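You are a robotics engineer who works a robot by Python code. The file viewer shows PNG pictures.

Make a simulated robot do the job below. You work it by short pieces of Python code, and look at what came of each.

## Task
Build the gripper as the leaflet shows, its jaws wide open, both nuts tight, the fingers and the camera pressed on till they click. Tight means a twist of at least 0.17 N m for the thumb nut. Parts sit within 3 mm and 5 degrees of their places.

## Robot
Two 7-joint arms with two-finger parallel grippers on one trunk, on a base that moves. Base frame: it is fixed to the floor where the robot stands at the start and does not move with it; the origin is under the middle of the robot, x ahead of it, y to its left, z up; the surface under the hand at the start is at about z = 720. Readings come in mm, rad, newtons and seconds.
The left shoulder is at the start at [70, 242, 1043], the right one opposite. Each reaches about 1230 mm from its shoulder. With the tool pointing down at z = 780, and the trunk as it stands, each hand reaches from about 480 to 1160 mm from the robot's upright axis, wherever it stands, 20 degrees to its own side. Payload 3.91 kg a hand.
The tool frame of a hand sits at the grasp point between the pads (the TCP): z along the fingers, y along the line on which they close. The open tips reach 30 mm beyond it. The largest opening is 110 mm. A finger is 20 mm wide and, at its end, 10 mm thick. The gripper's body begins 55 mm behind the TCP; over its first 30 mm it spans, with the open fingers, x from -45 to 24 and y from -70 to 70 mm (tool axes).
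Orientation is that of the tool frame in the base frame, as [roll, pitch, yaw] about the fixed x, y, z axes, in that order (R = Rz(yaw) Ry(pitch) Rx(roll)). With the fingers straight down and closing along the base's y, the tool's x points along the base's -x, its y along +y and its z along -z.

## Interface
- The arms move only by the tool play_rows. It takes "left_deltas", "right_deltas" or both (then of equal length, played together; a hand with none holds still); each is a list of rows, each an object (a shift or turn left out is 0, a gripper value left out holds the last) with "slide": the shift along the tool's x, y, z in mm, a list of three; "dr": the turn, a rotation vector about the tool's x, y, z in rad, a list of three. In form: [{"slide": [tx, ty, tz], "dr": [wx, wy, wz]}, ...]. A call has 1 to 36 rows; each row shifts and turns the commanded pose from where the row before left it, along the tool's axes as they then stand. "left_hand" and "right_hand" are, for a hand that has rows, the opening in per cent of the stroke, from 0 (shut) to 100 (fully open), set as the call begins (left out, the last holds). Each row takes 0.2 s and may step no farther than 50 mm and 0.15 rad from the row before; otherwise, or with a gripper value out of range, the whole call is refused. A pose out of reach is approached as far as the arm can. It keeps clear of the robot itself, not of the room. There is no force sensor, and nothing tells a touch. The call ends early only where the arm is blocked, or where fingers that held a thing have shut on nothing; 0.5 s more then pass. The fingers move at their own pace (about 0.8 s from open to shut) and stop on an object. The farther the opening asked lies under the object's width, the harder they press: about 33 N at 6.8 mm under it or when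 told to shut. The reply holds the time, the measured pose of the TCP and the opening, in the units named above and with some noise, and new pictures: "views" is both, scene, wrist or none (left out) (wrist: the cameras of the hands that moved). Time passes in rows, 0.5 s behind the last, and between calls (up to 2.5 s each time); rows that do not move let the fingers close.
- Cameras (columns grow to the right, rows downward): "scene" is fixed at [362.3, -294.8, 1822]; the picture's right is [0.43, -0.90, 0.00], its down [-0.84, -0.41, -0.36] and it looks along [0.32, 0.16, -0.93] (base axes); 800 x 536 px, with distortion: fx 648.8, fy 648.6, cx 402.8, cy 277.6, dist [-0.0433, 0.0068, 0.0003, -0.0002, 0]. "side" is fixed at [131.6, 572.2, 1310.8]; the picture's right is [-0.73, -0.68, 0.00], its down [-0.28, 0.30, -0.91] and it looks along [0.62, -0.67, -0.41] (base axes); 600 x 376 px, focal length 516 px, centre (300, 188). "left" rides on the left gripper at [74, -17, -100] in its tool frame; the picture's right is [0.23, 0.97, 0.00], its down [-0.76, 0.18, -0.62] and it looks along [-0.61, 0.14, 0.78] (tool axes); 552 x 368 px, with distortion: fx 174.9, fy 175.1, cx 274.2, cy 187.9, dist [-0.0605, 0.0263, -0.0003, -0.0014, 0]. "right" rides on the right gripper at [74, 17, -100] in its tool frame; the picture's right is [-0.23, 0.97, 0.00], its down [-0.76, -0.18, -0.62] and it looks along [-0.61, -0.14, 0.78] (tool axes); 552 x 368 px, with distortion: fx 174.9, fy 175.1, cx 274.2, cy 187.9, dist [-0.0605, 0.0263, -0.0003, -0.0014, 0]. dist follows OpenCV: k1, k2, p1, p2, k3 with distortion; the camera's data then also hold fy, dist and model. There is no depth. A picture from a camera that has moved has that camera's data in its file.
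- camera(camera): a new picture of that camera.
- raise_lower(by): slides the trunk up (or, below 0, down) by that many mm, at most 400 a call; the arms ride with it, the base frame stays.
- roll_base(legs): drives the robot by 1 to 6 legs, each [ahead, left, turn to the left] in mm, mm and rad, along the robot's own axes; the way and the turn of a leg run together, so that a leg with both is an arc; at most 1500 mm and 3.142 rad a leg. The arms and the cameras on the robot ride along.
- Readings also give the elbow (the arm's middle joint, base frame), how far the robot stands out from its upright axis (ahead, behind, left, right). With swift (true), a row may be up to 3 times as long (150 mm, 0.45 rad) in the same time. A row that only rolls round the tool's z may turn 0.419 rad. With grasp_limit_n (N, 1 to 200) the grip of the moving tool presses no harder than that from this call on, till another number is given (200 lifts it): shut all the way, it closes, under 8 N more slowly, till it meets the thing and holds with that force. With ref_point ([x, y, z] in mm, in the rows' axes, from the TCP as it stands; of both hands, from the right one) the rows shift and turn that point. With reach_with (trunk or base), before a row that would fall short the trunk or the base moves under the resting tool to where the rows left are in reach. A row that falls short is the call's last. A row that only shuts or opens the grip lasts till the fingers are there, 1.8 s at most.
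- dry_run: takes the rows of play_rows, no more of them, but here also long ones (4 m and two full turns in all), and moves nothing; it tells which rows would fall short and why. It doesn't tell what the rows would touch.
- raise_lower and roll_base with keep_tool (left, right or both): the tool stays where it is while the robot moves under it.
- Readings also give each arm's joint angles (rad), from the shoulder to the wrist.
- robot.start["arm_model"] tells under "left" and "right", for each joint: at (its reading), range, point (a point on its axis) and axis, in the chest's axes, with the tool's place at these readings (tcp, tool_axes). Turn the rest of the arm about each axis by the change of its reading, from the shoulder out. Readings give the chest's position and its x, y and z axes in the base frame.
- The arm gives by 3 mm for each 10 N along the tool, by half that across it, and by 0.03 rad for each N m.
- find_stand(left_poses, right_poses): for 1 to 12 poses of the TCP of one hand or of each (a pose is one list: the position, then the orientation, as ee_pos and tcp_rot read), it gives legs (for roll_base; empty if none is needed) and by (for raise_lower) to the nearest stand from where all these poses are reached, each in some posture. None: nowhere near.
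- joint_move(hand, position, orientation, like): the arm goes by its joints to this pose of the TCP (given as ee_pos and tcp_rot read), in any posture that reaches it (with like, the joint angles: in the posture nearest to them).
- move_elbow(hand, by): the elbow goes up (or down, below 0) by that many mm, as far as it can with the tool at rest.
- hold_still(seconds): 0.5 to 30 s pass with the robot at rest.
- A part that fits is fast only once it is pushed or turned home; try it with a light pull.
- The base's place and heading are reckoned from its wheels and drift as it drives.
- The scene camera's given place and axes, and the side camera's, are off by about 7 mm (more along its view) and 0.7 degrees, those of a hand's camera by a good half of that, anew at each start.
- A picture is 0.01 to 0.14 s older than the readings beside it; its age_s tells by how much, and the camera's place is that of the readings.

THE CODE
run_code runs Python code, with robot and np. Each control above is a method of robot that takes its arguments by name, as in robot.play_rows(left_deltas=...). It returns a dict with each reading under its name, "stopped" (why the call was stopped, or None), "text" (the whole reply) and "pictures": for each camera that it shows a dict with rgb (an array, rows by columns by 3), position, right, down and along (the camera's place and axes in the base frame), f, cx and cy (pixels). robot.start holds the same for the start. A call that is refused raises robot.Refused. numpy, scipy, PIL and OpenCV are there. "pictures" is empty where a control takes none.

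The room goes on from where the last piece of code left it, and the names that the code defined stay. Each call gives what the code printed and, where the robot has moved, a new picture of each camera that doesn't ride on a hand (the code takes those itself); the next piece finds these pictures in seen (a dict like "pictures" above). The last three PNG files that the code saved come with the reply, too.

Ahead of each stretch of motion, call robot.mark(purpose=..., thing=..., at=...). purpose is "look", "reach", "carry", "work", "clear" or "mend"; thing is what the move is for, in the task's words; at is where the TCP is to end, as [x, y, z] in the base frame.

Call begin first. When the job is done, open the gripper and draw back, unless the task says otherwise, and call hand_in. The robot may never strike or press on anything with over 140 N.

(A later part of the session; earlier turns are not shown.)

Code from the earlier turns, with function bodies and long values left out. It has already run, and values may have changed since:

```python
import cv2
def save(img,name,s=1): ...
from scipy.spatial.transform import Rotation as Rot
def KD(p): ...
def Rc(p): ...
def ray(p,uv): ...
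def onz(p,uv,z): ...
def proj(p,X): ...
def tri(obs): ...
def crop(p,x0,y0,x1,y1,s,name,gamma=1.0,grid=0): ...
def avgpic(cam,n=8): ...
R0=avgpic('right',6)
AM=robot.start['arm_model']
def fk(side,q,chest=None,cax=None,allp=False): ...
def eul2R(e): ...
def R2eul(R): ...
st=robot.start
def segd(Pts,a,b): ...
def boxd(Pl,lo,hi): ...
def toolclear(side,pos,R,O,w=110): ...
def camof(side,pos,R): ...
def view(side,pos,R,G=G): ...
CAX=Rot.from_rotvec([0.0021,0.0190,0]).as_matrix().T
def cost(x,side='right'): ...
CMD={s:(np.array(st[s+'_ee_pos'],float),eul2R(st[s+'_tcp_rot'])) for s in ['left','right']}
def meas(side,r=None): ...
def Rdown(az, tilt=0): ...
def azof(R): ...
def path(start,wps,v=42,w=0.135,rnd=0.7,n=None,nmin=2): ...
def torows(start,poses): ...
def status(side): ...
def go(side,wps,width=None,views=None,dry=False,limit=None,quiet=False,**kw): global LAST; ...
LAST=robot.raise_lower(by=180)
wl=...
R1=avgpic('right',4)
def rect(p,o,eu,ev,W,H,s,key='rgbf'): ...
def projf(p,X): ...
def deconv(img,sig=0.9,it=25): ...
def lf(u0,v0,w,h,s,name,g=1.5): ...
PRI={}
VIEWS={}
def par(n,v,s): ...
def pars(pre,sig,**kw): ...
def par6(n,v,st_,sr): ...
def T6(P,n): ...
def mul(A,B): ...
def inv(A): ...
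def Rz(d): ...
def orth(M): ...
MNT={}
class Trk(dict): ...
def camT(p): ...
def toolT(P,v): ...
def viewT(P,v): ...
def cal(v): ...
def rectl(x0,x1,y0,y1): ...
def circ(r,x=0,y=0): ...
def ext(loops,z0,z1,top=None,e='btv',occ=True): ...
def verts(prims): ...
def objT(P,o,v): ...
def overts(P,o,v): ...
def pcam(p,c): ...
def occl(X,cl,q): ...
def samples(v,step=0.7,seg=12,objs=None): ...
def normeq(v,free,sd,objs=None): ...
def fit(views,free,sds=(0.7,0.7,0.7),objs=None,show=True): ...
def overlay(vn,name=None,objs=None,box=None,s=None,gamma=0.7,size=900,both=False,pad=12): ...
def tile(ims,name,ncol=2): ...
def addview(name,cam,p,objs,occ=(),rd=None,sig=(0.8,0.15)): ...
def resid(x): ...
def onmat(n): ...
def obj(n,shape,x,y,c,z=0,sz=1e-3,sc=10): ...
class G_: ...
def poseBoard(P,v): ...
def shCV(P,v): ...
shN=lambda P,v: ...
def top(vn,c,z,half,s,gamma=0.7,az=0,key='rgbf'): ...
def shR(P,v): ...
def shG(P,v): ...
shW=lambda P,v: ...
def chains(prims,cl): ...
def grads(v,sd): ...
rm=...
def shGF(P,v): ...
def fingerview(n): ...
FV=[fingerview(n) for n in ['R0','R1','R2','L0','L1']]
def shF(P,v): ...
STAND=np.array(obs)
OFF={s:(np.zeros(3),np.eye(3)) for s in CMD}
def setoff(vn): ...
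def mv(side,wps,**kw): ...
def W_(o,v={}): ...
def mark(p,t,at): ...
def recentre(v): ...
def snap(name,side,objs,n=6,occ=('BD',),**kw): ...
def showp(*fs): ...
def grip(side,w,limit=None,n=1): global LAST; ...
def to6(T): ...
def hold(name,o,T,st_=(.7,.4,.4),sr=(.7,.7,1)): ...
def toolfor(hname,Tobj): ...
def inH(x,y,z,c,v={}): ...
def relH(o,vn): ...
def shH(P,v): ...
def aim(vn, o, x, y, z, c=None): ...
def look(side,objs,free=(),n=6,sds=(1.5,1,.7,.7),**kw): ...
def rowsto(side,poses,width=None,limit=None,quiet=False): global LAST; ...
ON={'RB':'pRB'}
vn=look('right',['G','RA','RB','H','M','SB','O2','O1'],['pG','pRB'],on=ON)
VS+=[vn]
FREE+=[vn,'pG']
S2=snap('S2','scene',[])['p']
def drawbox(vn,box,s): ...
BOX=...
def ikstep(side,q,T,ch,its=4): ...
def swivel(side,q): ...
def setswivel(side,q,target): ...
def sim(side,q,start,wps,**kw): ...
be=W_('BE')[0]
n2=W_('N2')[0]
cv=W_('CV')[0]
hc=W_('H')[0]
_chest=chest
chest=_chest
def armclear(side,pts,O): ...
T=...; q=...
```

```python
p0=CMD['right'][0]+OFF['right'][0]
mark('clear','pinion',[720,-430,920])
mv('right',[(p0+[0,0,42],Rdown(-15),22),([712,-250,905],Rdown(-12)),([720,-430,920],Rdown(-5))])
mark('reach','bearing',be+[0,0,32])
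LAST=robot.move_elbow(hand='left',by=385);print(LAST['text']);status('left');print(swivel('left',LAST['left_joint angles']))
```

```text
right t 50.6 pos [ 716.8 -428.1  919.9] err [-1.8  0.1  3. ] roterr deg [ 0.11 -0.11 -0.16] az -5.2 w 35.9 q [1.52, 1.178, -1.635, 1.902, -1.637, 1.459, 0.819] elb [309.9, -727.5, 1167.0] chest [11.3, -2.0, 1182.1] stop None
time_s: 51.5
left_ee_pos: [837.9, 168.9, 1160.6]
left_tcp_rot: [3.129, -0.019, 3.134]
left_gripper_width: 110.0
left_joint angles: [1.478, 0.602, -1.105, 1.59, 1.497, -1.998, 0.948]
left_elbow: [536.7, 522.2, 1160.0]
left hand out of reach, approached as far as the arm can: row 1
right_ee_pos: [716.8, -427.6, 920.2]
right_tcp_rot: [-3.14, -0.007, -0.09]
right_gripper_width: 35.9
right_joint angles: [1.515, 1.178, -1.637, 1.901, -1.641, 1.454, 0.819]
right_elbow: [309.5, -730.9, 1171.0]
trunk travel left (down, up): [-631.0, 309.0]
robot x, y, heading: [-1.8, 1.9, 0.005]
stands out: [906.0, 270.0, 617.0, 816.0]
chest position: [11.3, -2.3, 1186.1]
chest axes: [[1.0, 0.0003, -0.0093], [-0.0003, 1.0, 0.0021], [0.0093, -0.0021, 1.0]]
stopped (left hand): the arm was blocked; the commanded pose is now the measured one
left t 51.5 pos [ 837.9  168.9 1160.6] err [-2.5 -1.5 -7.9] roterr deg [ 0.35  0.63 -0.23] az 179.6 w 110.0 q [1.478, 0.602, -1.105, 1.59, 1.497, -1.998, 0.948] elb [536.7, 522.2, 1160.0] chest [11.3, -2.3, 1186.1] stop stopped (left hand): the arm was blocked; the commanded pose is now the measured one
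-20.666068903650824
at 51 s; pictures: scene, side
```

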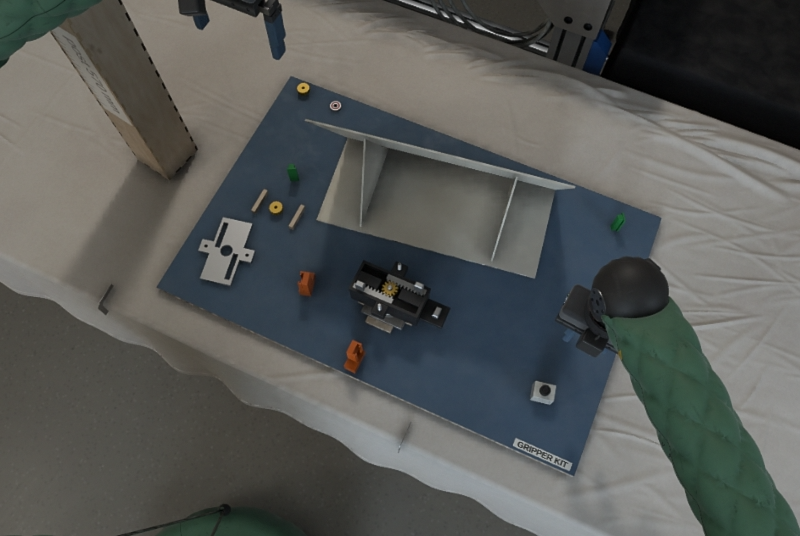

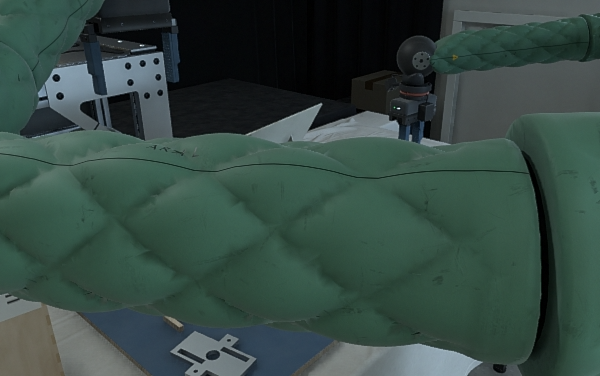

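```python
S3=avgpic('scene',6);g3=cv2.cvtColor(S3['rgb'],cv2.COLOR_RGB2GRAY).astype(np.float32);g2=cv2.cvtColor(S2['rgb'],cv2.COLOR_RGB2GRAY).astype(np.float32)
print('post shift px',cv2.phaseCorrelate(g2[40:130,70:160].copy(),g3[40:130,70:160].copy(),cv2.createHanningWindow((90,90),cv2.CV_32F)))
CMD['left']=meas('left');q0=np.array(LAST['left_joint angles'])
for tgt in ([1030,165,1060],[1000,100,1090],[980,40,1110],[930,40,1130]):
    q=setswivel('left',q0,45)
    for T in path(CMD['left'],[(tgt,Rdown(150))]): q=ikstep('left',q,T,chest(),2)
    q=setswivel('left',q,51);o=[]
    for s in np.linspace(0,1,21):
        p,R,pts=fk('left',q0+(q-q0)*s,chest(),CAX,True);o.append([armclear('left',pts,BOX),toolclear('left',p,R,STAND),*p])
    o=np.array(o);print(tgt,q);print(' post',o[:,0].round());print(' stand',o[:,1].min().round(),'mid',o[10,2:].round())
```

```text
post shift px ((0.025901654709976185, 0.01144316313111915), 0.9326519791873885)
[1030, 165, 1060] [ 2.011  0.212 -2.481  0.972  2.418 -1.247 -0.115]
 post [17. 18. 18. 19. 20. 21. 22. 23. 25. 27. 30. 33. 37. 39. 43. 45. 48. 52. 58. 66. 75.]
 stand 16.0 mid [ 896.   72. 1032.]
[1000, 100, 1090] [ 2.065  0.182 -2.435  1.061  2.403 -1.25  -0.006]
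 post [ 17.  20.  21.  23.  25.  27.  30.  32.  36.  42.  47.  52.  58.  63.  69.  75.  82.  91. 100. 110. 121.]
 stand 34.0 mid [ 881.   44. 1061.]
[980, 40, 1110] [ 2.095  0.129 -2.411  1.088  2.42  -1.256  0.063]
 post [ 17.  21.  24.  26.  29.  33.  36.  42.  49.  56.  65.  72.  80.  89.  98. 108. 118. 129. 141. 153. 166.]
 stand 47.0 mid [ 870.   17. 1076.]
[930, 40, 1130] [ 2.184  0.178 -2.407  1.265  2.409 -1.214  0.138]
 post [ 17.  22.  26.  30.  34.  38.  42.  47.  54.  60.  68.  77.  87.  97. 108. 119. 130. 142. 155. 168. 181.]
 stand 70.0 mid [ 845.   11. 1103.]
at 51 s; pictures: none, as the robot has not moved
```

```python
tgt=[955,60,1140];q=setswivel('left',q0,45)
for T in path(CMD['left'],[(tgt,Rdown(150))]): q=ikstep('left',q,T,chest(),2)
q=setswivel('left',q,54);print(q)
mark('reach','bearing',be+[0,0,32])
LAST=robot.joint_move(hand='left',position=tgt,orientation=R2eul(Rdown(150)).tolist(),like=q.tolist());print(LAST['text'])
CMD['left']=(np.array(tgt,float),Rdown(150)) if not LAST['stopped'] else meas('left');status('left');print(swivel('left',LAST['left_joint angles']))
wp=[([1030,160,1040],Rdown(140)),(be+[0,0,140],Rdown(140)),(be+[0,0,52],Rdown(140),30)]
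sim('left',LAST['left_joint angles'],CMD['left'],wp);mv('left',wp,dry=True);
```

```text
[ 2.182  0.159 -2.457  1.185  2.466 -1.235  0.058]
time_s: 55.4
left_ee_pos: [954.4, 59.7, 1140.0]
left_tcp_rot: [-3.141, 0.0, 2.622]
left_gripper_width: 110.0
left_joint angles: [2.145, 0.213, -2.353, 1.192, 2.358, -1.279, 0.112]
left_elbow: [536.6, 331.3, 1455.1]
right_ee_pos: [716.6, -428.1, 920.0]
right_tcp_rot: [-3.14, -0.007, -0.091]
right_gripper_width: 35.9
right_joint angles: [1.527, 1.178, -1.649, 1.904, -1.637, 1.454, 0.822]
right_elbow: [310.3, -728.6, 1169.9]
trunk travel left (down, up): [-631.0, 309.0]
robot x, y, heading: [-1.9, 1.8, 0.005]
stands out: [1018.0, 270.0, 425.0, 817.0]
chest position: [12.1, -4.9, 1184.4]
chest axes: [[0.9999, 0.0, -0.0101], [0.0, 1.0, 0.0032], [0.0101, -0.0032, 0.9999]]
left t 55.4 pos [ 954.4   59.7 1140. ] err [-0.6 -0.3  0. ] roterr deg [-0.03  0.02  0.23] az 150.2 w 110.0 q [2.145, 0.213, -2.353, 1.192, 2.358, -1.279, 0.112] elb [536.6, 331.3, 1455.1] chest [12.1, -4.9, 1184.4] stop None
46.52010651362246
13 rows; clear arm-post,arm-stand,tool-post,tool-stand [ 44. 107. 184.  44.] joint margin [0.84 0.6  0.17 0.78 0.51 0.73 2.72] elb [ 618.  319. 1193.] sw 45 q7 -0.28
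13 rows; clear 11.690794692731906
every row is in reach
at 55 s; pictures: scene, side
```

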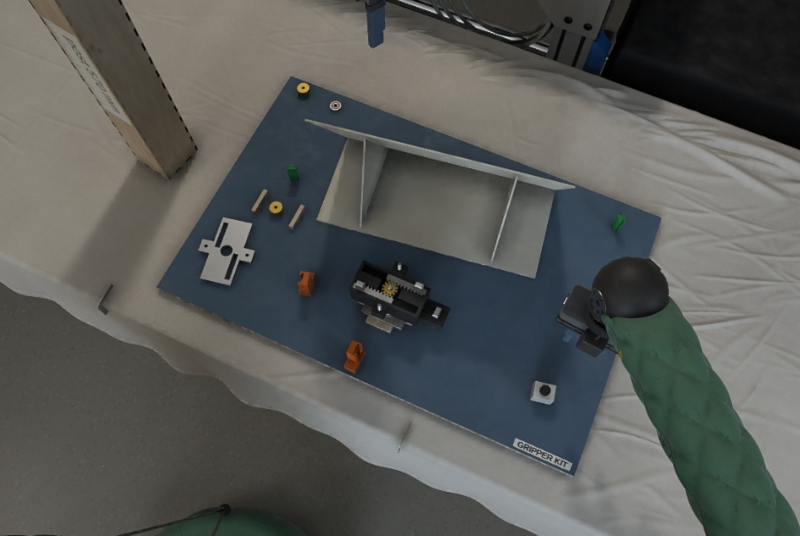

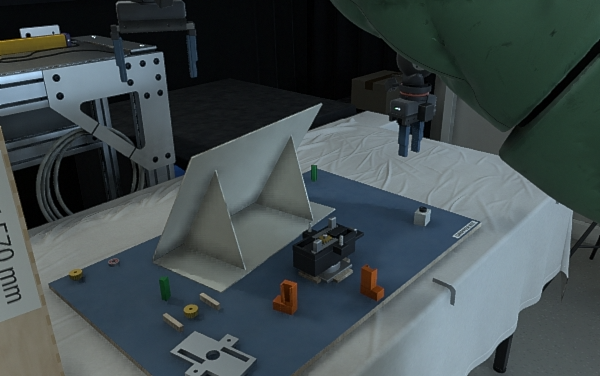

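```python
ALLO=['H','M','SB','CV','N1','N2','BE','RA','RB','G','C','W1','W2','O1','O2']
snap('S3','scene',ALLO,n=8,on=ON);snap('D3','side',ALLO,n=8,on=ON)
v1=look('left',['M','N2','BE'],sds=(2,1.5,1,.7,.7))
mv('left',wp,width=38)
vn=look('left',['M','N2','BE'],sds=(2.5,2,1.5,1,.7,.7))
VS+=['S3','D3',v1,vn];FREE+=[v1,vn];FV+=[fingerview(vn),fingerview(v1)]
rm=fit(VS+FV,FREE,sds=(1,.7,.7),show=False);print({k:float(v) for k,v in rm.items()});showp('left','right','mat','be','n','cv','BE','N2','CV','H','pG','pRA','pRB',vn);setoff(vn)
overlay(vn,'a.png',box=(0,0,552,240),s=3);tile([overlay(vn,objs=[o],both=True,size=500) for o in ('BE','N2')],'b.png',1)
```

```text
L27 rms 0.063 tool [ 955.417   58.994 1140.768] az 150.29 z [-0.003 -0.002 -1.   ] OFF [ 0.42 -1.01  0.77] [-0.11  0.18  0.29]
left t 56.8 pos [1008.6  130.4 1068.8] err [-30.8 -36.3 287.7] roterr deg [0.11 0.51 3.01] az 142.7 w 37.6 q [1.937, 0.305, -2.169, 1.052, 2.124, -1.358, -0.073] elb [568.9, 375.2, 1354.8] chest [11.9, -4.8, 1184.7] stop stopped in row 6 (left hand): the arm was blocked; the commanded pose is now the measured one
time_s: 56.8
left_ee_pos: [1008.6, 130.4, 1068.8]
left_tcp_rot: [-3.141, -0.007, 2.491]
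left_gripper_width: 37.6
left_joint angles: [1.937, 0.305, -2.169, 1.052, 2.124, -1.358, -0.073]
left_elbow: [568.9, 375.2, 1354.8]
right_ee_pos: [716.8, -427.8, 920.0]
right_tcp_rot: [-3.14, -0.007, -0.09]
right_gripper_width: 35.9
right_joint angles: [1.527, 1.178, -1.649, 1.904, -1.639, 1.452, 0.82]
right_elbow: [310.3, -728.6, 1169.9]
left joints allow a turn about the tool's z of: [2.967, -3.142]
trunk travel left (down, up): [-631.0, 309.0]
robot x, y, heading: [-2.0, 1.8, 0.005]
stands out: [1070.0, 270.0, 472.0, 817.0]
chest position: [11.9, -4.8, 1184.7]
chest axes: [[1.0, 0.0004, -0.0099], [-0.0003, 1.0, 0.0031], [0.0099, -0.0031, 0.9999]]
stopped in row 6 (left hand): the arm was blocked; the commanded pose is now the measured one
Traceback (most recent call last):
  File "code41", line 5, in <module>
    mv('left',wp,width=38)
    ~~^^^^^^^^^^^^^^^^^^^^
  File "code15", line 14, in mv
    return go(side,[(np.array(a[0],float)-OFF[side][0],OFF[side][1].T@a[1])+tuple(a[2:]) for a in wps],**kw)
  File "code6", line 44, in go
    if LAST['stopped']: print(LAST['text']); raise RuntimeError('stopped')
                                             ^^^^^^^^^^^^^^^^^^^^^^^^^^^^^
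RuntimeError: stopped
at 57 s; pictures: scene, side
```

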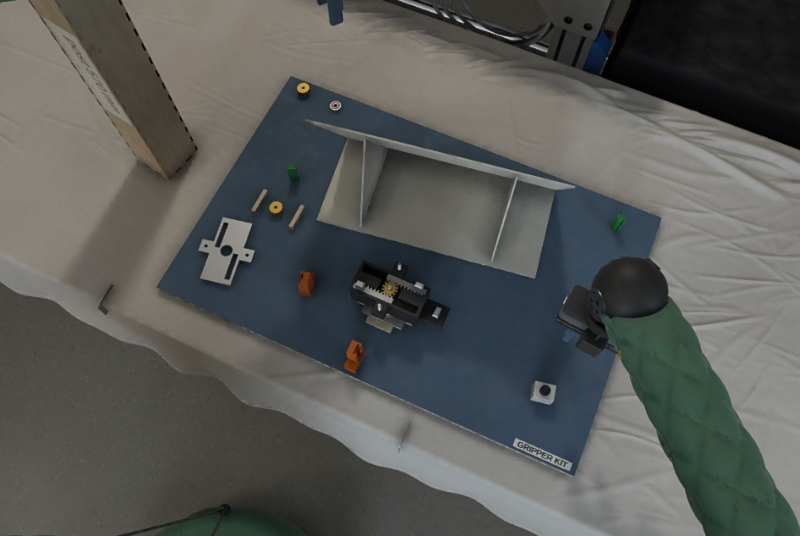

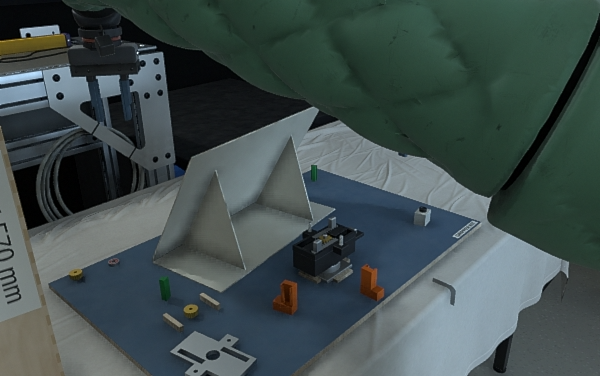

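```python
CMD['left']=meas('left');qb=np.array(LAST['left_joint angles'])
S4=avgpic('scene',6);g4=cv2.cvtColor(S4['rgb'],cv2.COLOR_RGB2GRAY).astype(np.float32)
print('post shift px',cv2.phaseCorrelate(g2[40:130,70:160].copy(),g4[40:130,70:160].copy(),cv2.createHanningWindow((90,90),cv2.CV_32F)))
p,R,pts=fk('left',qb,chest(),CAX,True);print(p,pts,swivel('left',qb),armclear('left',pts,BOX))
def armover(vn,side,rd,box,s):
    pts=fk(side,rd[side+'_joint angles'],np.array(rd['chest position'])+[9.7,0,0],CAX,True)[2];pc=cal(vn);c=crop(VIEWS[vn]['p'],*box,s,None,.7)
    for a,b,col in [(1,3,(255,0,0)),(3,5,(255,255,0)),(4,5,(0,255,255))]:
        for t in np.linspace(0,1,6):
            X=pts[a]+(pts[b]-pts[a])*t;u=(projf(pc,X)[0]-box[:2]+.5)*s;z=(X-pc['position'])@pc['along']
            if abs(u).max()<5000 and z>50: cv2.circle(c,tuple(u.astype(int).tolist()),int(44*pc['f']/z*s),col,1)
    return c
tile([armover('S0','left',st,(0,0,300,220),3),armover('D0','left',st,(0,0,300,330),2)],'a.png')
Lb=avgpic('left',4);Rb=avgpic('right',4);tile([crop(Lb,0,0,552,368,2,None,.6),crop(Rb,0,0,552,368,2,None,.6)],'b.png',1)
print(meas('left'),Lb['position'])
```

```text
post shift px ((0.03034402487024579, 0.03404778037453582), 0.9197249524387312)
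[1007.323  129.697 1069.041] [[  81.411  153.299 1184.896]
 [  81.418  239.899 1184.879]
 [ 226.475  288.61  1238.993]
 [ 580.687  373.014 1348.79 ]
 [ 731.987  311.693 1332.855]
 [1008.924  129.835 1259.069]
 [1008.504  129.853 1204.059]] 33.279623262313784 47.74407613317476
(array([1008.6,  130.4, 1068.8]), array([[-0.796,  0.606, -0.006],
       [ 0.606,  0.796,  0.004],
       [ 0.007, -0.001, -1.   ]])) [ 941.3  161.2 1171.3]
at 57 s; pictures: a.png, b.png
```

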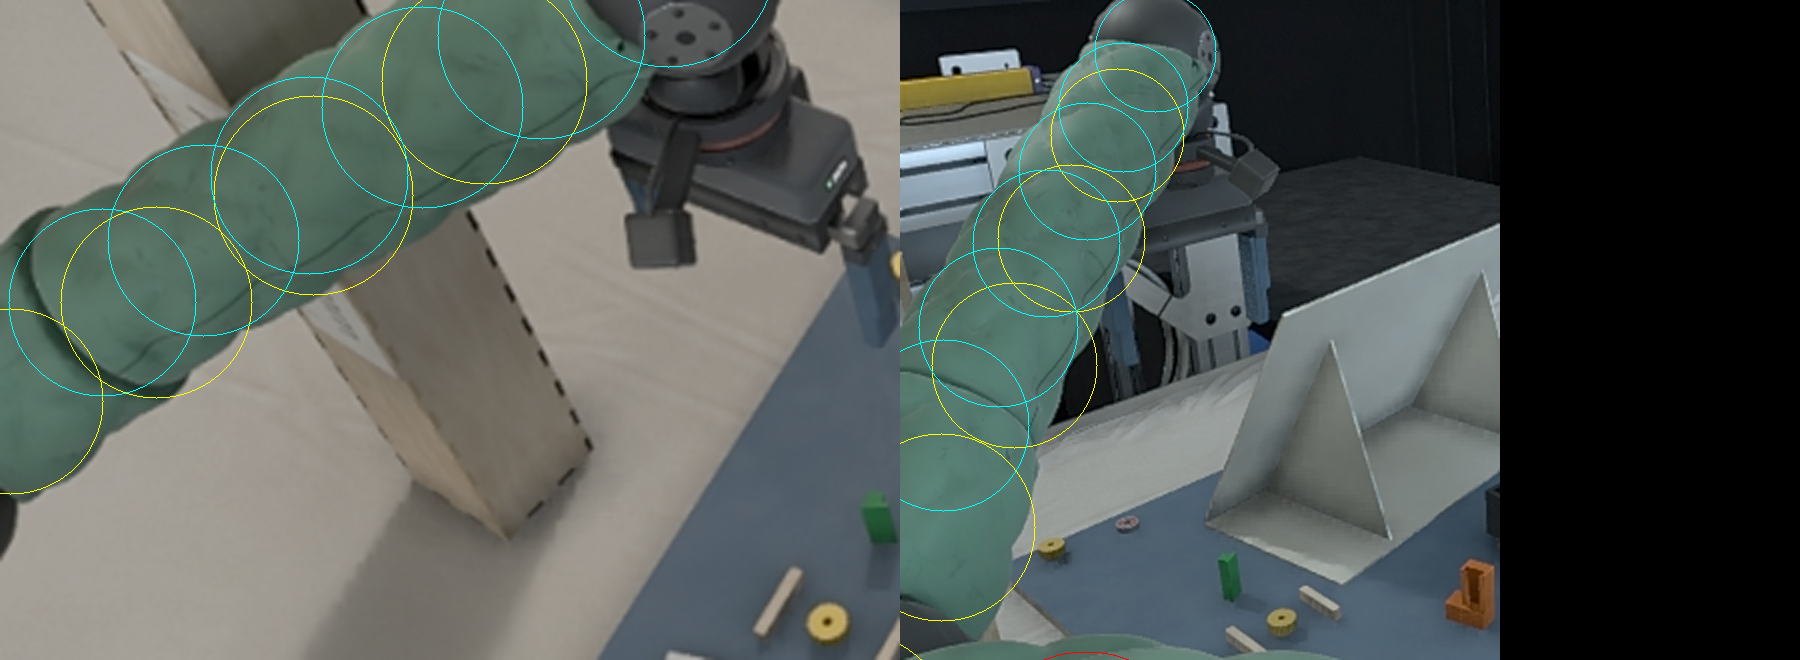

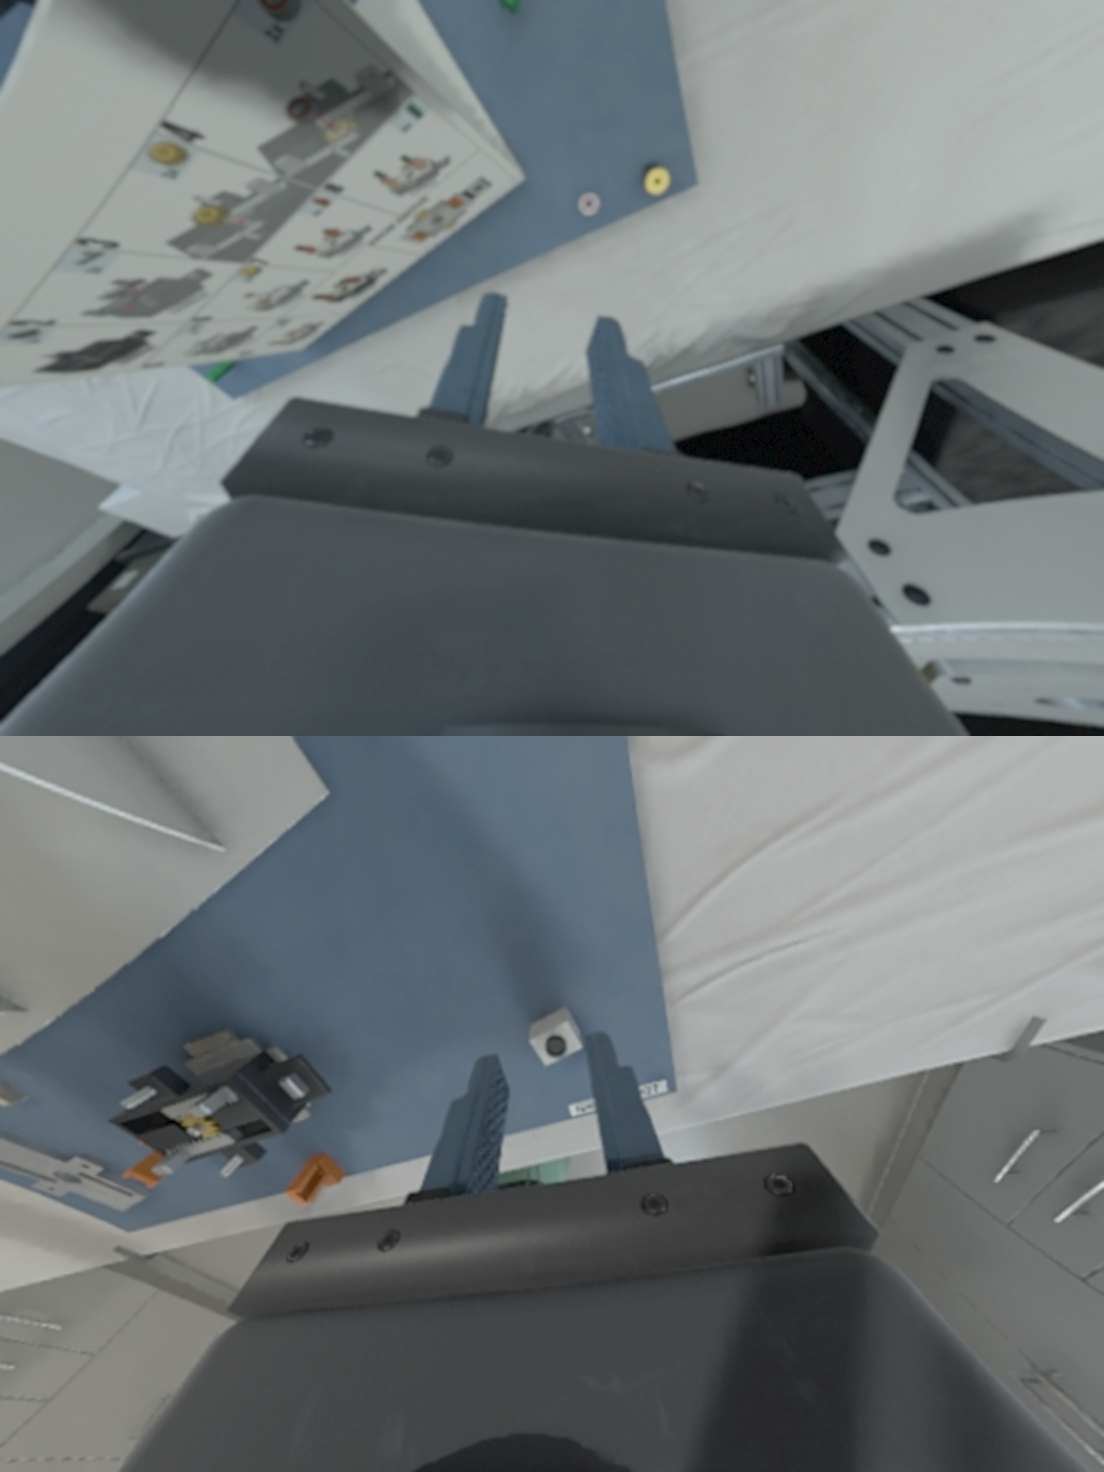

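```python
def armclear(side,pts,O): return min((segd(O,pts[1],pts[3])-58).min(),(segd(O,pts[3],pts[4])-54).min(),(segd(O,pts[4],pts[5])-50).min())
q=np.array([2.145, 0.213, -2.353, 1.192, 2.358, -1.279, 0.112])
for i,T in enumerate(path((np.array([955,60,1140.]),Rdown(150)),wp)[:8]):
    q=ikstep('left',q,T,chest(),3);print(i+1,T[0].round(),'minnorm sw %.1f'%swivel('left',q),q,[armclear('left',fk('left',setswivel('left',q,s),chest(),CAX,True)[2],BOX).round() for s in (45,33,27,20)])
q=np.array([1.6,1.166,-1.127,1.765,-1.466,2.026,-2.517])
for T in path((np.array([708.6,-497.5,1234.4]),Rdown(180)),wl): q=ikstep('right',q,T,chest(),2)
print(q,swivel('right',q))
print(robot.dry_run(left_deltas=[dict(slide=[0,0,10])]))
```

```text
1 [ 961.   68. 1132.] minnorm sw 46.4 [ 2.129  0.214 -2.356  1.177  2.349 -1.278  0.083] [np.float64(132.0), np.float64(93.0), np.float64(74.0), np.float64(52.0)]
2 [ 979.   92. 1108.] minnorm sw 45.6 [ 2.086  0.229 -2.36   1.136  2.329 -1.272  0.004] [np.float64(110.0), np.float64(71.0), np.float64(53.0), np.float64(34.0)]
3 [ 998.  117. 1083.] minnorm sw 45.0 [ 2.042  0.241 -2.363  1.088  2.312 -1.268 -0.079] [np.float64(83.0), np.float64(47.0), np.float64(31.0), np.float64(15.0)]
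4 [1016.  141. 1059.] minnorm sw 44.4 [ 1.995  0.249 -2.364  1.031  2.298 -1.268 -0.166] [np.float64(57.0), np.float64(29.0), np.float64(15.0), np.float64(4.0)]
5 [1029.  158. 1030.] minnorm sw 44.1 [ 1.949  0.252 -2.365  0.987  2.286 -1.256 -0.231] [np.float64(39.0), np.float64(15.0), np.float64(6.0), np.float64(-3.0)]
6 [1033.  162.  993.] minnorm sw 44.3 [ 1.907  0.249 -2.372  0.972  2.276 -1.223 -0.238] [np.float64(31.0), np.float64(12.0), np.float64(4.0), np.float64(-5.0)]
7 [1035.  163.  954.] minnorm sw 44.6 [ 1.864  0.244 -2.379  0.957  2.267 -1.189 -0.241] [np.float64(31.0), np.float64(11.0), np.float64(2.0), np.float64(-4.0)]
8 [1037.  164.  915.] minnorm sw 44.8 [ 1.818  0.235 -2.385  0.935  2.259 -1.157 -0.248] [np.float64(33.0), np.float64(12.0), np.float64(5.0), np.float64(-2.0)]
[ 1.495  0.374 -1.35   0.887 -1.677  2.007  0.16 ] -11.764881124662441
{'stopped': None, 'text': 'every row is in reach', 'every row is in reach': '', 'pictures': {}}
at 57 s; pictures: scene, side
```

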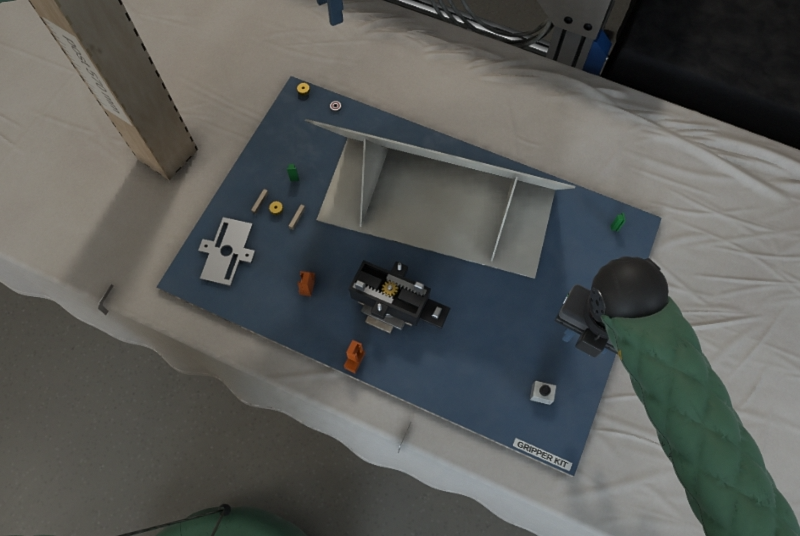

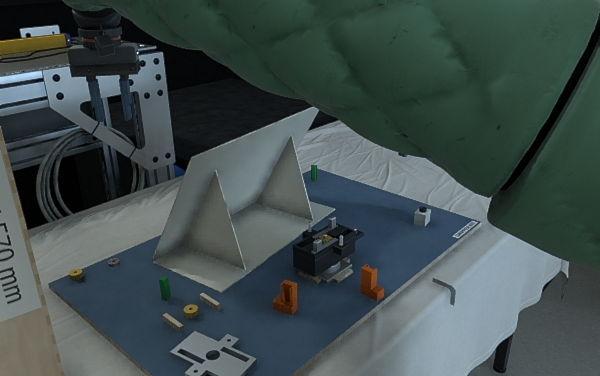

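```python
def armclear(side,pts,O): return min((segd(O,pts[1],pts[3])-68).min(),(segd(O,pts[3],pts[4])-64).min(),(segd(O,pts[4],pts[5])-60).min())
gl=np.array([862,167,730.])
wps=[([1030,165,1020],Rdown(140)),(be+[0,0,32],Rdown(140)),(be+[-10,15,110],Rdown(140)),([880,205,880],Rdown(140)),([730,170,885],Rdown(160)),(hc+[0,0,75],Rdown(170)),([730,170,885],Rdown(160)),([880,205,880],Rdown(150)),(n2+[-10,-10,100],Rdown(200)),(n2+[0,0,32],Rdown(200))]
ps=path(CMD['left'],wps,v=70,w=.4)
for dx,dy in [(10,-220),(20,-270),(30,-320)]:
    q=qb.copy()
    for s in np.linspace(0,1,6):
        chest=lambda s=s:_chest()+[dx*s,dy*s,0];q=ikstep('left',q,CMD['left'],chest(),3)
    for sw in (5,32):
        o=[]
        qq=q.copy()
        for T in ps:
            qq=setswivel('left',ikstep('left',qq,T,chest(),4),sw);pts=fk('left',qq,chest(),CAX,True)[2];o.append([armclear('left',pts,BOX),armclear('left',pts,STAND),qq[3]])
        o=np.array(o);print(dx,dy,sw,o.min(0).round(2),[ps[i][0].round() for i in o.argmin(0)[:2]])
chest=_chest
print('table corner',onz(cal('D0'),(575,175),720),'tripod foot',onz(cal('D0'),(570,262),0),'partition',tri([(cal('R0'),(137,203)),(cal('D0'),(447,140))]))
tile([crop(R0,0,0,276,300,3,None,.6,40),crop(R1,0,0,276,300,3,None,.6,40)],'a.png');crop(VIEWS['D3']['p'],380,100,600,376,4,'b.png',.6,40)
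```

```text
10 -220 5 [16.83 69.18  0.67] [array([953., 217., 857.]), array([809., 188., 882.])]
10 -220 32 [30.06 69.18  0.67] [array([953., 217., 857.]), array([809., 188., 882.])]
20 -270 5 [32.34 68.75  0.64] [array([953., 217., 857.]), array([1038.,  166.,  797.])]
20 -270 32 [44.58 69.18  0.64] [array([953., 217., 857.]), array([809., 188., 882.])]
30 -320 5 [48.83 59.16  0.6 ] [array([953., 217., 857.]), array([1038.,  166.,  797.])]
30 -320 32 [61.74 66.32  0.6 ] [array([953., 217., 857.]), array([1038.,  166.,  797.])]
table corner [ 489.723 -984.618  720.   ] tripod foot [  609.134 -1775.353     0.   ] partition (array([  972.492, -1131.587,   680.257]), [array([-0.2, -0.1]), array([-0.3, -0. ])])
at 57 s; pictures: a.png, b.png
```

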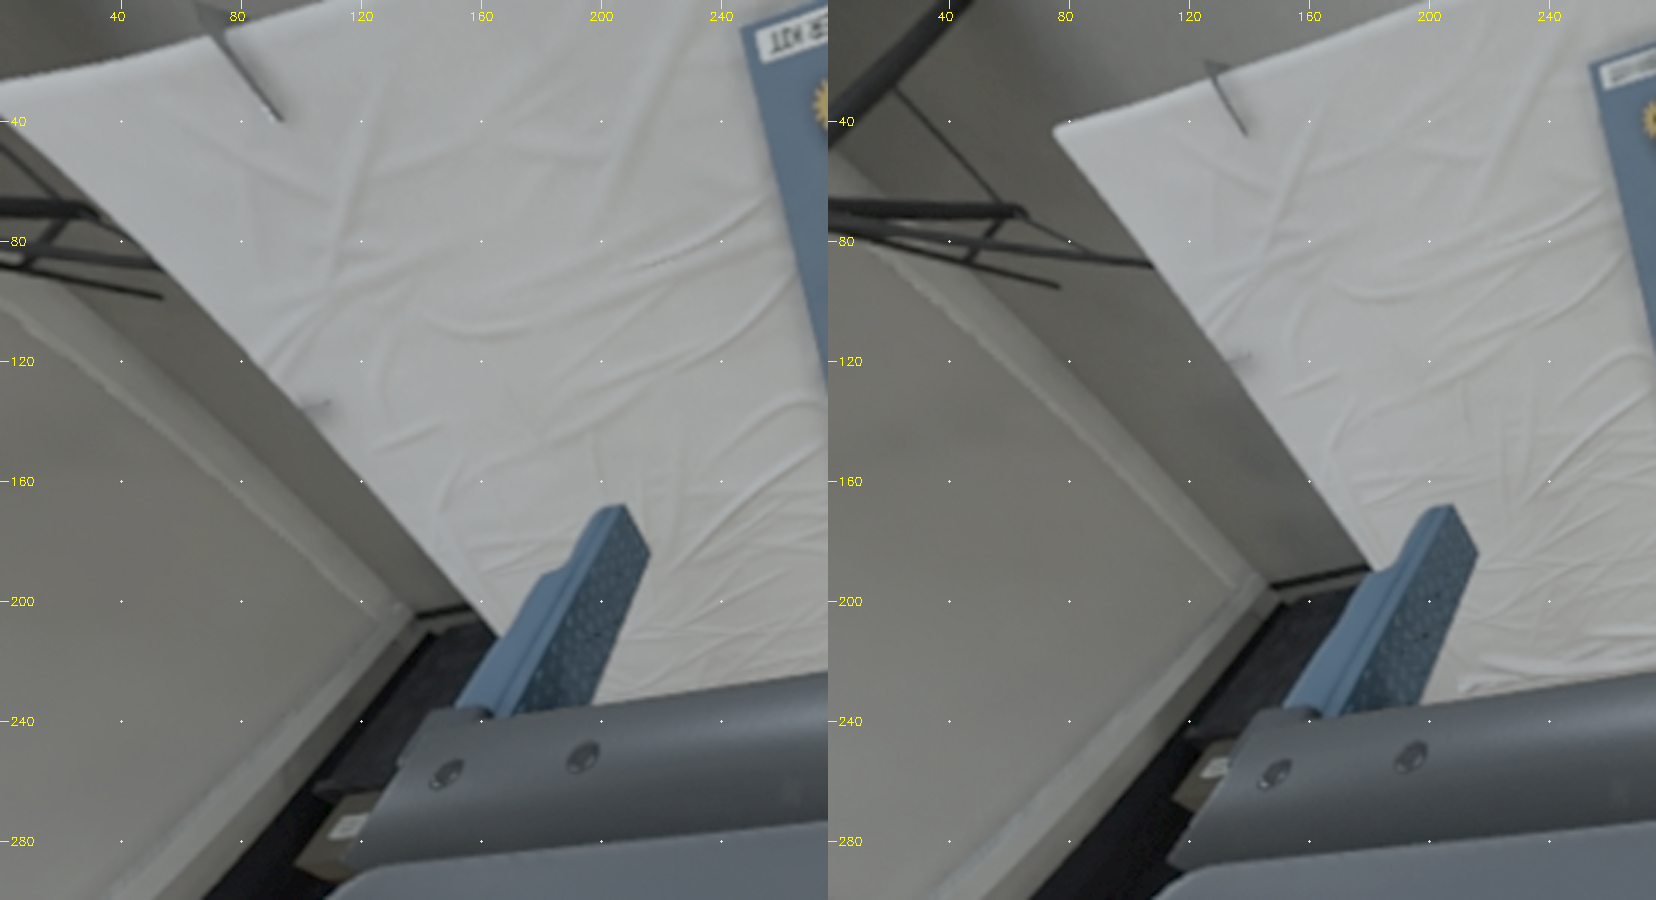

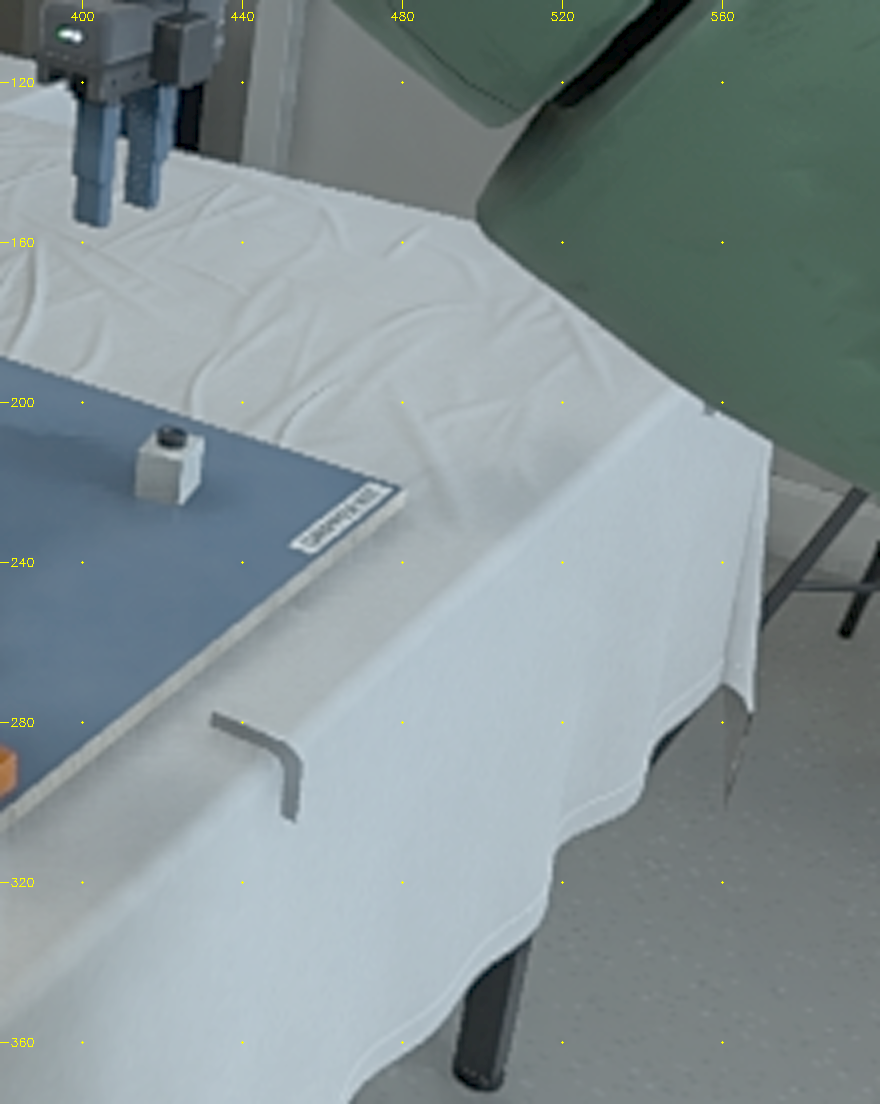

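```python
mark('mend','bearing',CMD['left'][0])
LAST=robot.roll_base(legs=[[15,-320,0]],keep_tool='both');print(LAST['text'])
for s in CMD: CMD[s]=meas(s);OFF[s]=(np.zeros(3),np.eye(3));print(swivel(s,LAST[s+'_joint angles']))
snap('Rb','right',['H','M','SB','C','RA','RB','G','O2'],on=ON);snap('Lb','left',['M','N2','BE'])
for n in ['Rb','Lb']:
    for k,s in zip('xyc',(10,10,1)): PRI[n+'.'+k]=(0,s)
    fit([n],[n],sds=(3,3,2.5,2,1.5,1,.7,.7));setoff(n)
tile([overlay(n,box=(0,0,552,260),s=3) for n in ['Rb','Lb']],'a.png',1)
```

```text
time_s: 63.7
left_ee_pos: [1011.0, 135.4, 1069.2]
left_tcp_rot: [-3.141, -0.007, 2.491]
left_gripper_width: 37.6
left_joint angles: [1.969, 0.644, -2.229, 1.047, 2.053, -1.393, -0.396]
left_elbow: [509.7, 228.6, 1340.8]
right_ee_pos: [719.1, -423.8, 918.7]
right_tcp_rot: [3.141, -0.007, -0.091]
right_gripper_width: 35.9
right_joint angles: [1.513, 0.716, -1.637, 1.97, -1.669, 1.485, 1.351]
right_elbow: [514.5, -886.9, 1158.2]
trunk travel left (down, up): [-631.0, 309.0]
robot x, y, heading: [16.9, -316.1, 0.001]
stands out: [1047.0, 270.0, 640.0, 649.0]
chest position: [28.6, -315.6, 1184.8]
chest axes: [[0.9999, -0.0008, -0.011], [0.0008, 1.0, -0.0008], [0.011, 0.0008, 0.9999]]
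29.05772967856636
1.455824637570167
rms {'Rb': 0.097} last step 0.04 Rb.z
  Rb x=0.11(0.12) y=6.45(0.06) z=-0.26(0.08) a=0.10(0.01) b=0.20(0.03) c=0.18(0.01) w=35.90(1.00)
tool [ 719.254 -416.099  918.453] az -5.07 z [ 0.004  0.    -1.   ] OFF [ 0.15  7.7  -0.25] [0.09 0.15 0.15]
rms {'Lb': 0.073} last step 0.01 Lb.x
  Lb x=-4.34(0.87) y=7.98(0.57) z=0.22(0.63) a=0.03(0.07) b=0.07(0.14) c=0.40(0.03) w=37.60(1.00)
tool [1007.505  142.226 1069.244] az 143.06 z [-0.007  0.003 -1.   ] OFF [-3.5   6.83  0.04] [-0.06  0.07  0.33]
at 64 s; pictures: scene, side, a.png
```

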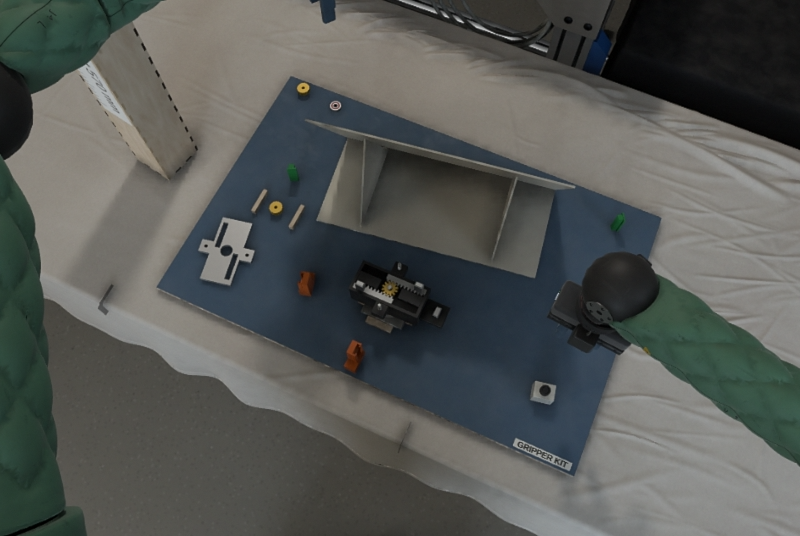

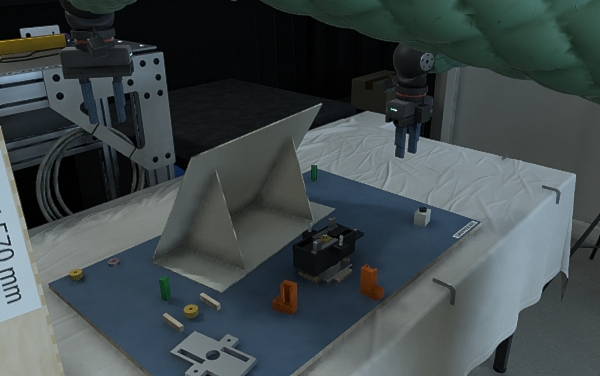

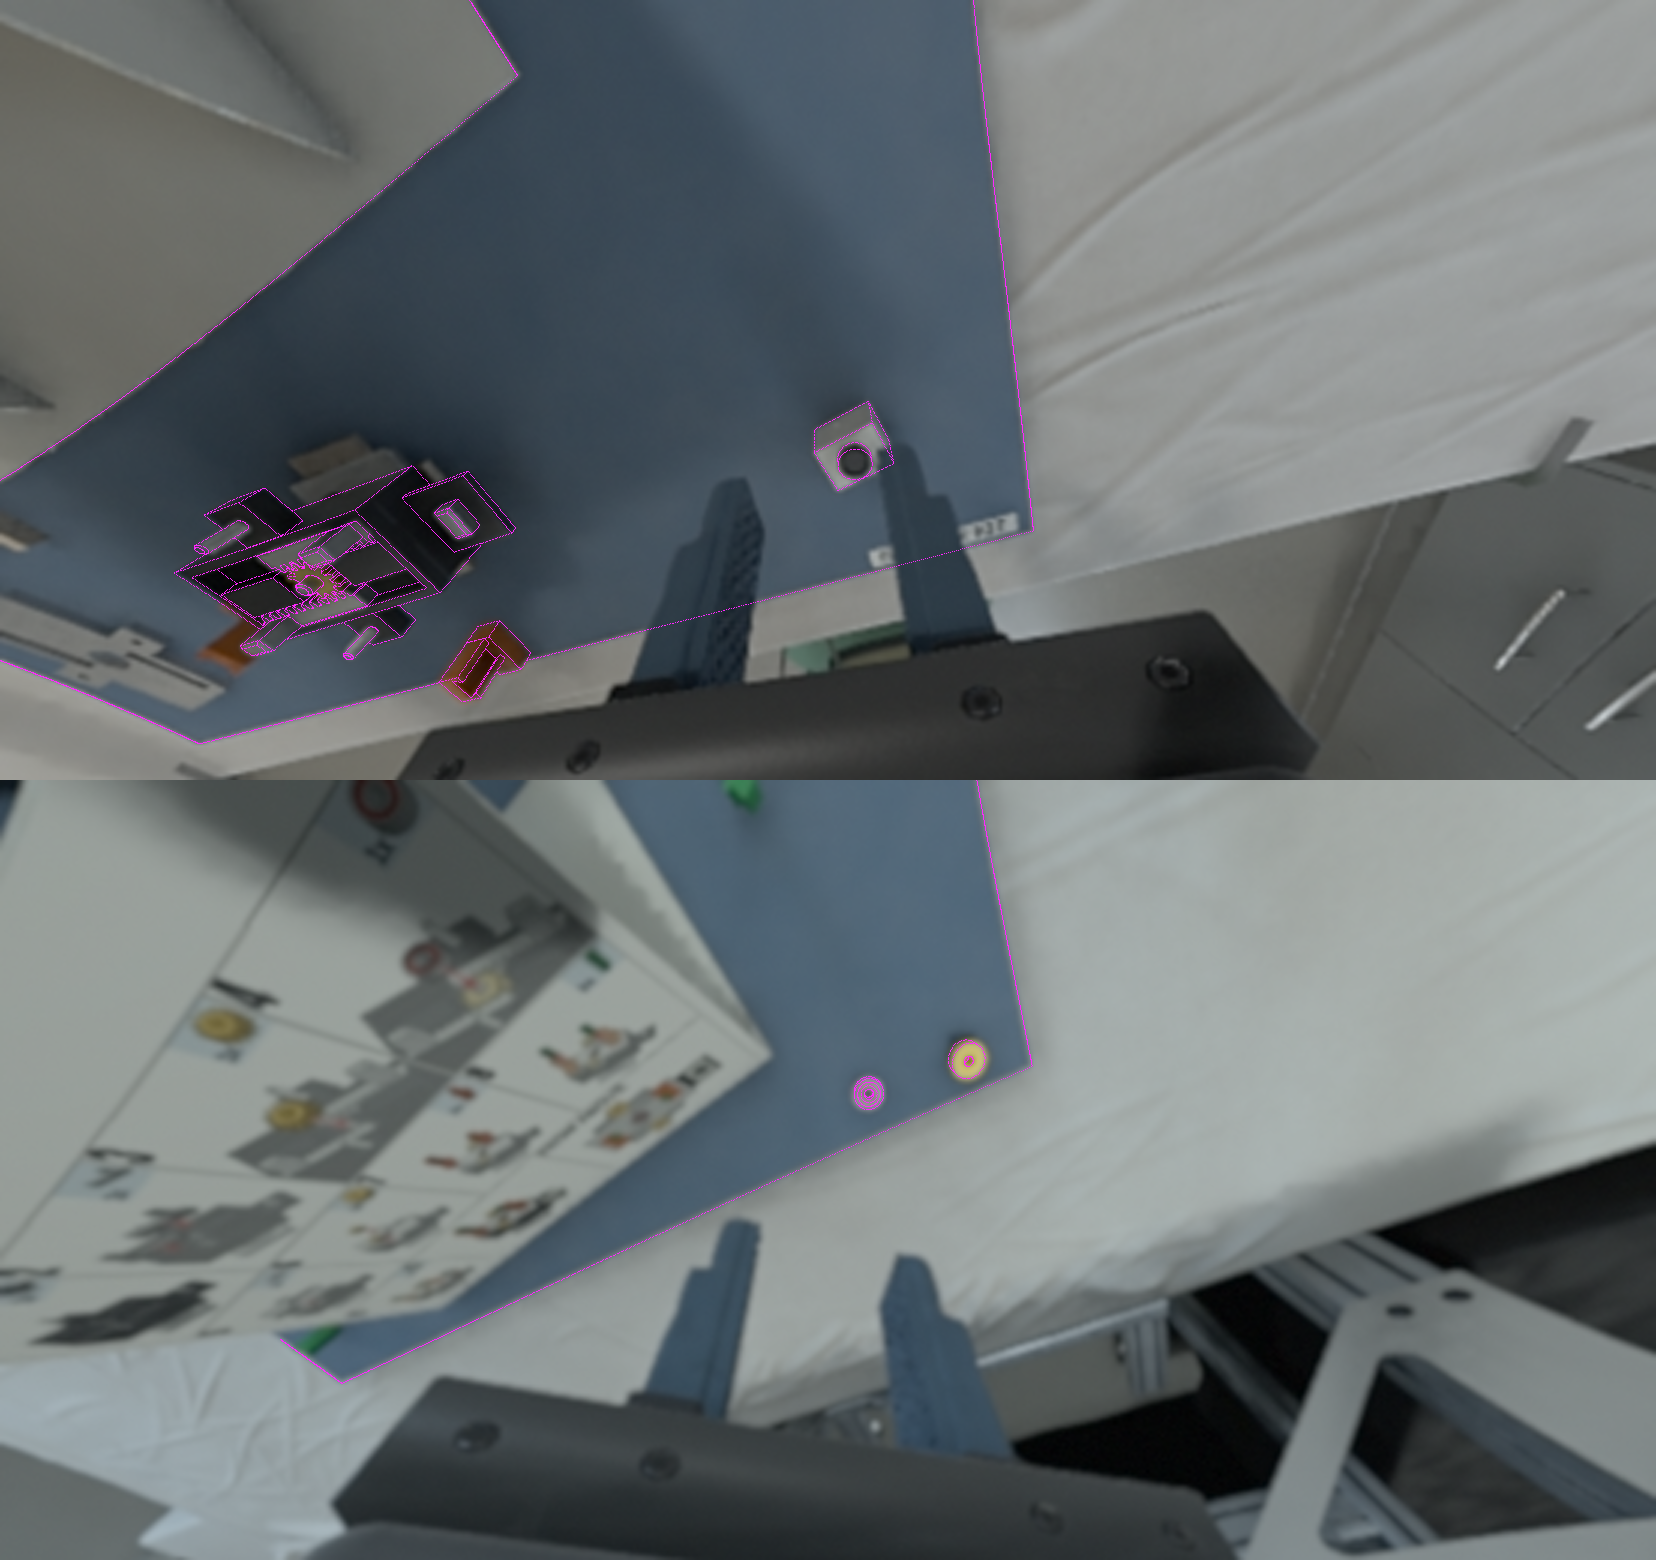

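```python
_c=np.array([719,-423,0.]);B1=(_c-Rz(.22)@_c+[-.3,6.7,0],Rz(.22))
def meas(side,r=None):
    r=r or LAST;T=(np.array(r[side+'_ee_pos'],float),eul2R(r[side+'_tcp_rot']));return mul(B1,T) if r['time_s']>60 else T
def avgpic(cam,n=8):
    ps=[robot.camera(camera=cam)['pictures'][cam] for i in range(n)]
    p=dict(ps[-1]); p['rgbf']=np.mean([q['rgb'].astype(np.float32) for q in ps],0); p['rgb']=np.round(p['rgbf']).astype(np.uint8)
    for k in ['position','right','down','along']:
        p[k]=np.mean([q[k] for q in ps],0)
        if cam in MNT: p[k]=B1[1]@p[k]+(B1[0] if k=='position' else 0)
    return p
def chest(): return B1[1]@np.array(LAST['chest position'])+B1[0]+[9.7,0,0]
print(avgpic('scene',1)['position'])
for s in CMD: CMD[s]=meas(s);OFF[s]=(np.zeros(3),np.eye(3));print(fk(s,LAST[s+'_joint angles'],chest(),CAX)[0],CMD[s][0])
def safe(side,wps,mn=25,**kw):
    q=np.array(LAST[side+'_joint angles']);c=[];rg=np.array(AM[side]['range']);qs=[]
    for T in path(CMD[side],wps,**kw):
        q=ikstep(side,q,T,chest(),2);qs.append(q);p,R,pts=fk(side,q,chest(),CAX,True);p2=fk(side,setswivel(side,q,5),chest(),CAX,True)[2] if side=='left' else pts
        c.append([min(armclear(side,pts,BOX),armclear(side,p2,BOX)),armclear(side,pts,STAND),toolclear(side,*T,BOX),toolclear(side,*T,STAND,45)])
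    c=np.min(c,0);qs=np.array(qs);print(len(qs),'rows, clear',c.round(),'margins',np.minimum(qs-rg[:,0],rg[:,1]-qs).min(0).round(2),'q7 end %.2f'%q[6]);assert c.min()>mn
wp=[([1033,162,1000],Rdown(140)),(be+[0,0,140],Rdown(140)),(be+[0,0,52],Rdown(140),30)]
safe('left',wp);mark('reach','bearing',be+[0,0,32]);mv('left',wp,width=38)
vn=look('left',['M','N2','BE'],sds=(2.5,2,1.5,1,.7,.7))
VS+=['S3','D3',v1,vn];FREE+=[v1,vn];FV+=[fingerview(vn),fingerview(v1)]
for k in 'xy': PRI[vn+'.'+k]=(0,2)
rm=fit(VS+FV,FREE,sds=(1,.7,.7),show=False);showp('left','right','mat','be','n','cv','BE','N2','CV','H','pG','pRA','pRB',vn);setoff(vn)
overlay(vn,'a.png',box=(0,0,552,240),s=3);tile([overlay(vn,objs=[o],both=True,size=500) for o in ('BE','N2')],'b.png',1)
```

```text
[ 362.3 -294.8 1822. ]
[1007.803  142.116 1070.563] [1008.554  143.217 1069.2  ]
[ 717.883 -416.382  919.515] [ 718.803 -417.1    918.7  ]
10 rows, clear [ 91.  55. 184.  41.] margins [1.02 0.94 0.34 0.72 0.8  0.62 2.42] q7 end -0.59
left t 66.3 pos [1040.169  165.239  780.4  ] err [ 0.4 -0.4 -1.4] roterr deg [-0.32  0.12 -0.09] az 139.9 w 37.6 q [1.55, 0.553, -2.121, 0.757, 1.991, -1.169, -0.579] elb [562.8, 180.3, 1158.8] chest [29.0, -314.7, 1188.3] stop None
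L28 rms 0.108 tool [1040.116  163.725  780.636] az 140.35 z [-0.005  0.001 -1.   ] OFF [ 0.33 -1.93 -1.19] [0.07 0.28 0.35]
  left x=0.80(0.16) y=0.40(0.18) z=-1.72(0.35) a=0.07(0.06) b=-0.13(0.08) c=0.17(0.07)
  right x=0.40(0.10) y=1.78(0.12) z=0.71(0.27) a=-0.20(0.04) b=-0.13(0.04) c=0.07(0.05)
  mat z0=729.70(0.39)
  be r=11.25(0.11) h=7.45(0.22) ri=3.93(0.21) r1=7.17(0.23) r2=8.39(0.18)
  n r=12.10(0.04) h=15.17(0.11) ri=3.36(0.07)
  cv hx=28.95(0.05) hy=63.48(0.08) ex=50.96(0.10) ey=12.03(0.07) sx=40.00(0.11) r=11.50(0.07) s0=14.19(0.06) s1=24.24(0.07) y0=2.22(0.13) y1=54.36(0.13) t=8.14(0.08) hr=3.44(0.10)
  BE x=1039.27(0.48) y=166.01(0.43)
  N2 x=1046.08(0.50) y=242.73(0.46)
  CV x=667.95(0.41) y=202.41(0.41) c=-78.70(0.06)
  H x=705.12(0.27) y=-112.99(0.27) z=70.91(0.08) c=0.40(0.05)
  pG x=0.28(0.08) y=-0.07(0.07) z=-10.85(0.21) c=29.30(0.18)
  pRA x=-19.28(0.08) y=45.16(0.06) z=-11.08(0.14) c=-89.94(0.11)
  pRB x=19.13(0.03) y=-45.11(0.05) z=-11.13(0.11) c=90.11(0.06)
  L28 x=-1.14(0.47) y=-0.36(0.46) z=-1.21(0.39) a=0.18(0.10) b=0.14(0.11) c=0.07(0.08) w=38.10(0.17)
tool [1039.501  164.893  780.931] az 139.98 z [-0.002 -0.006 -1.   ] OFF [-0.28 -0.76 -0.9 ] [-0.33  0.11 -0.02]
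at 66 s; pictures: scene, side, a.png, b.png
```

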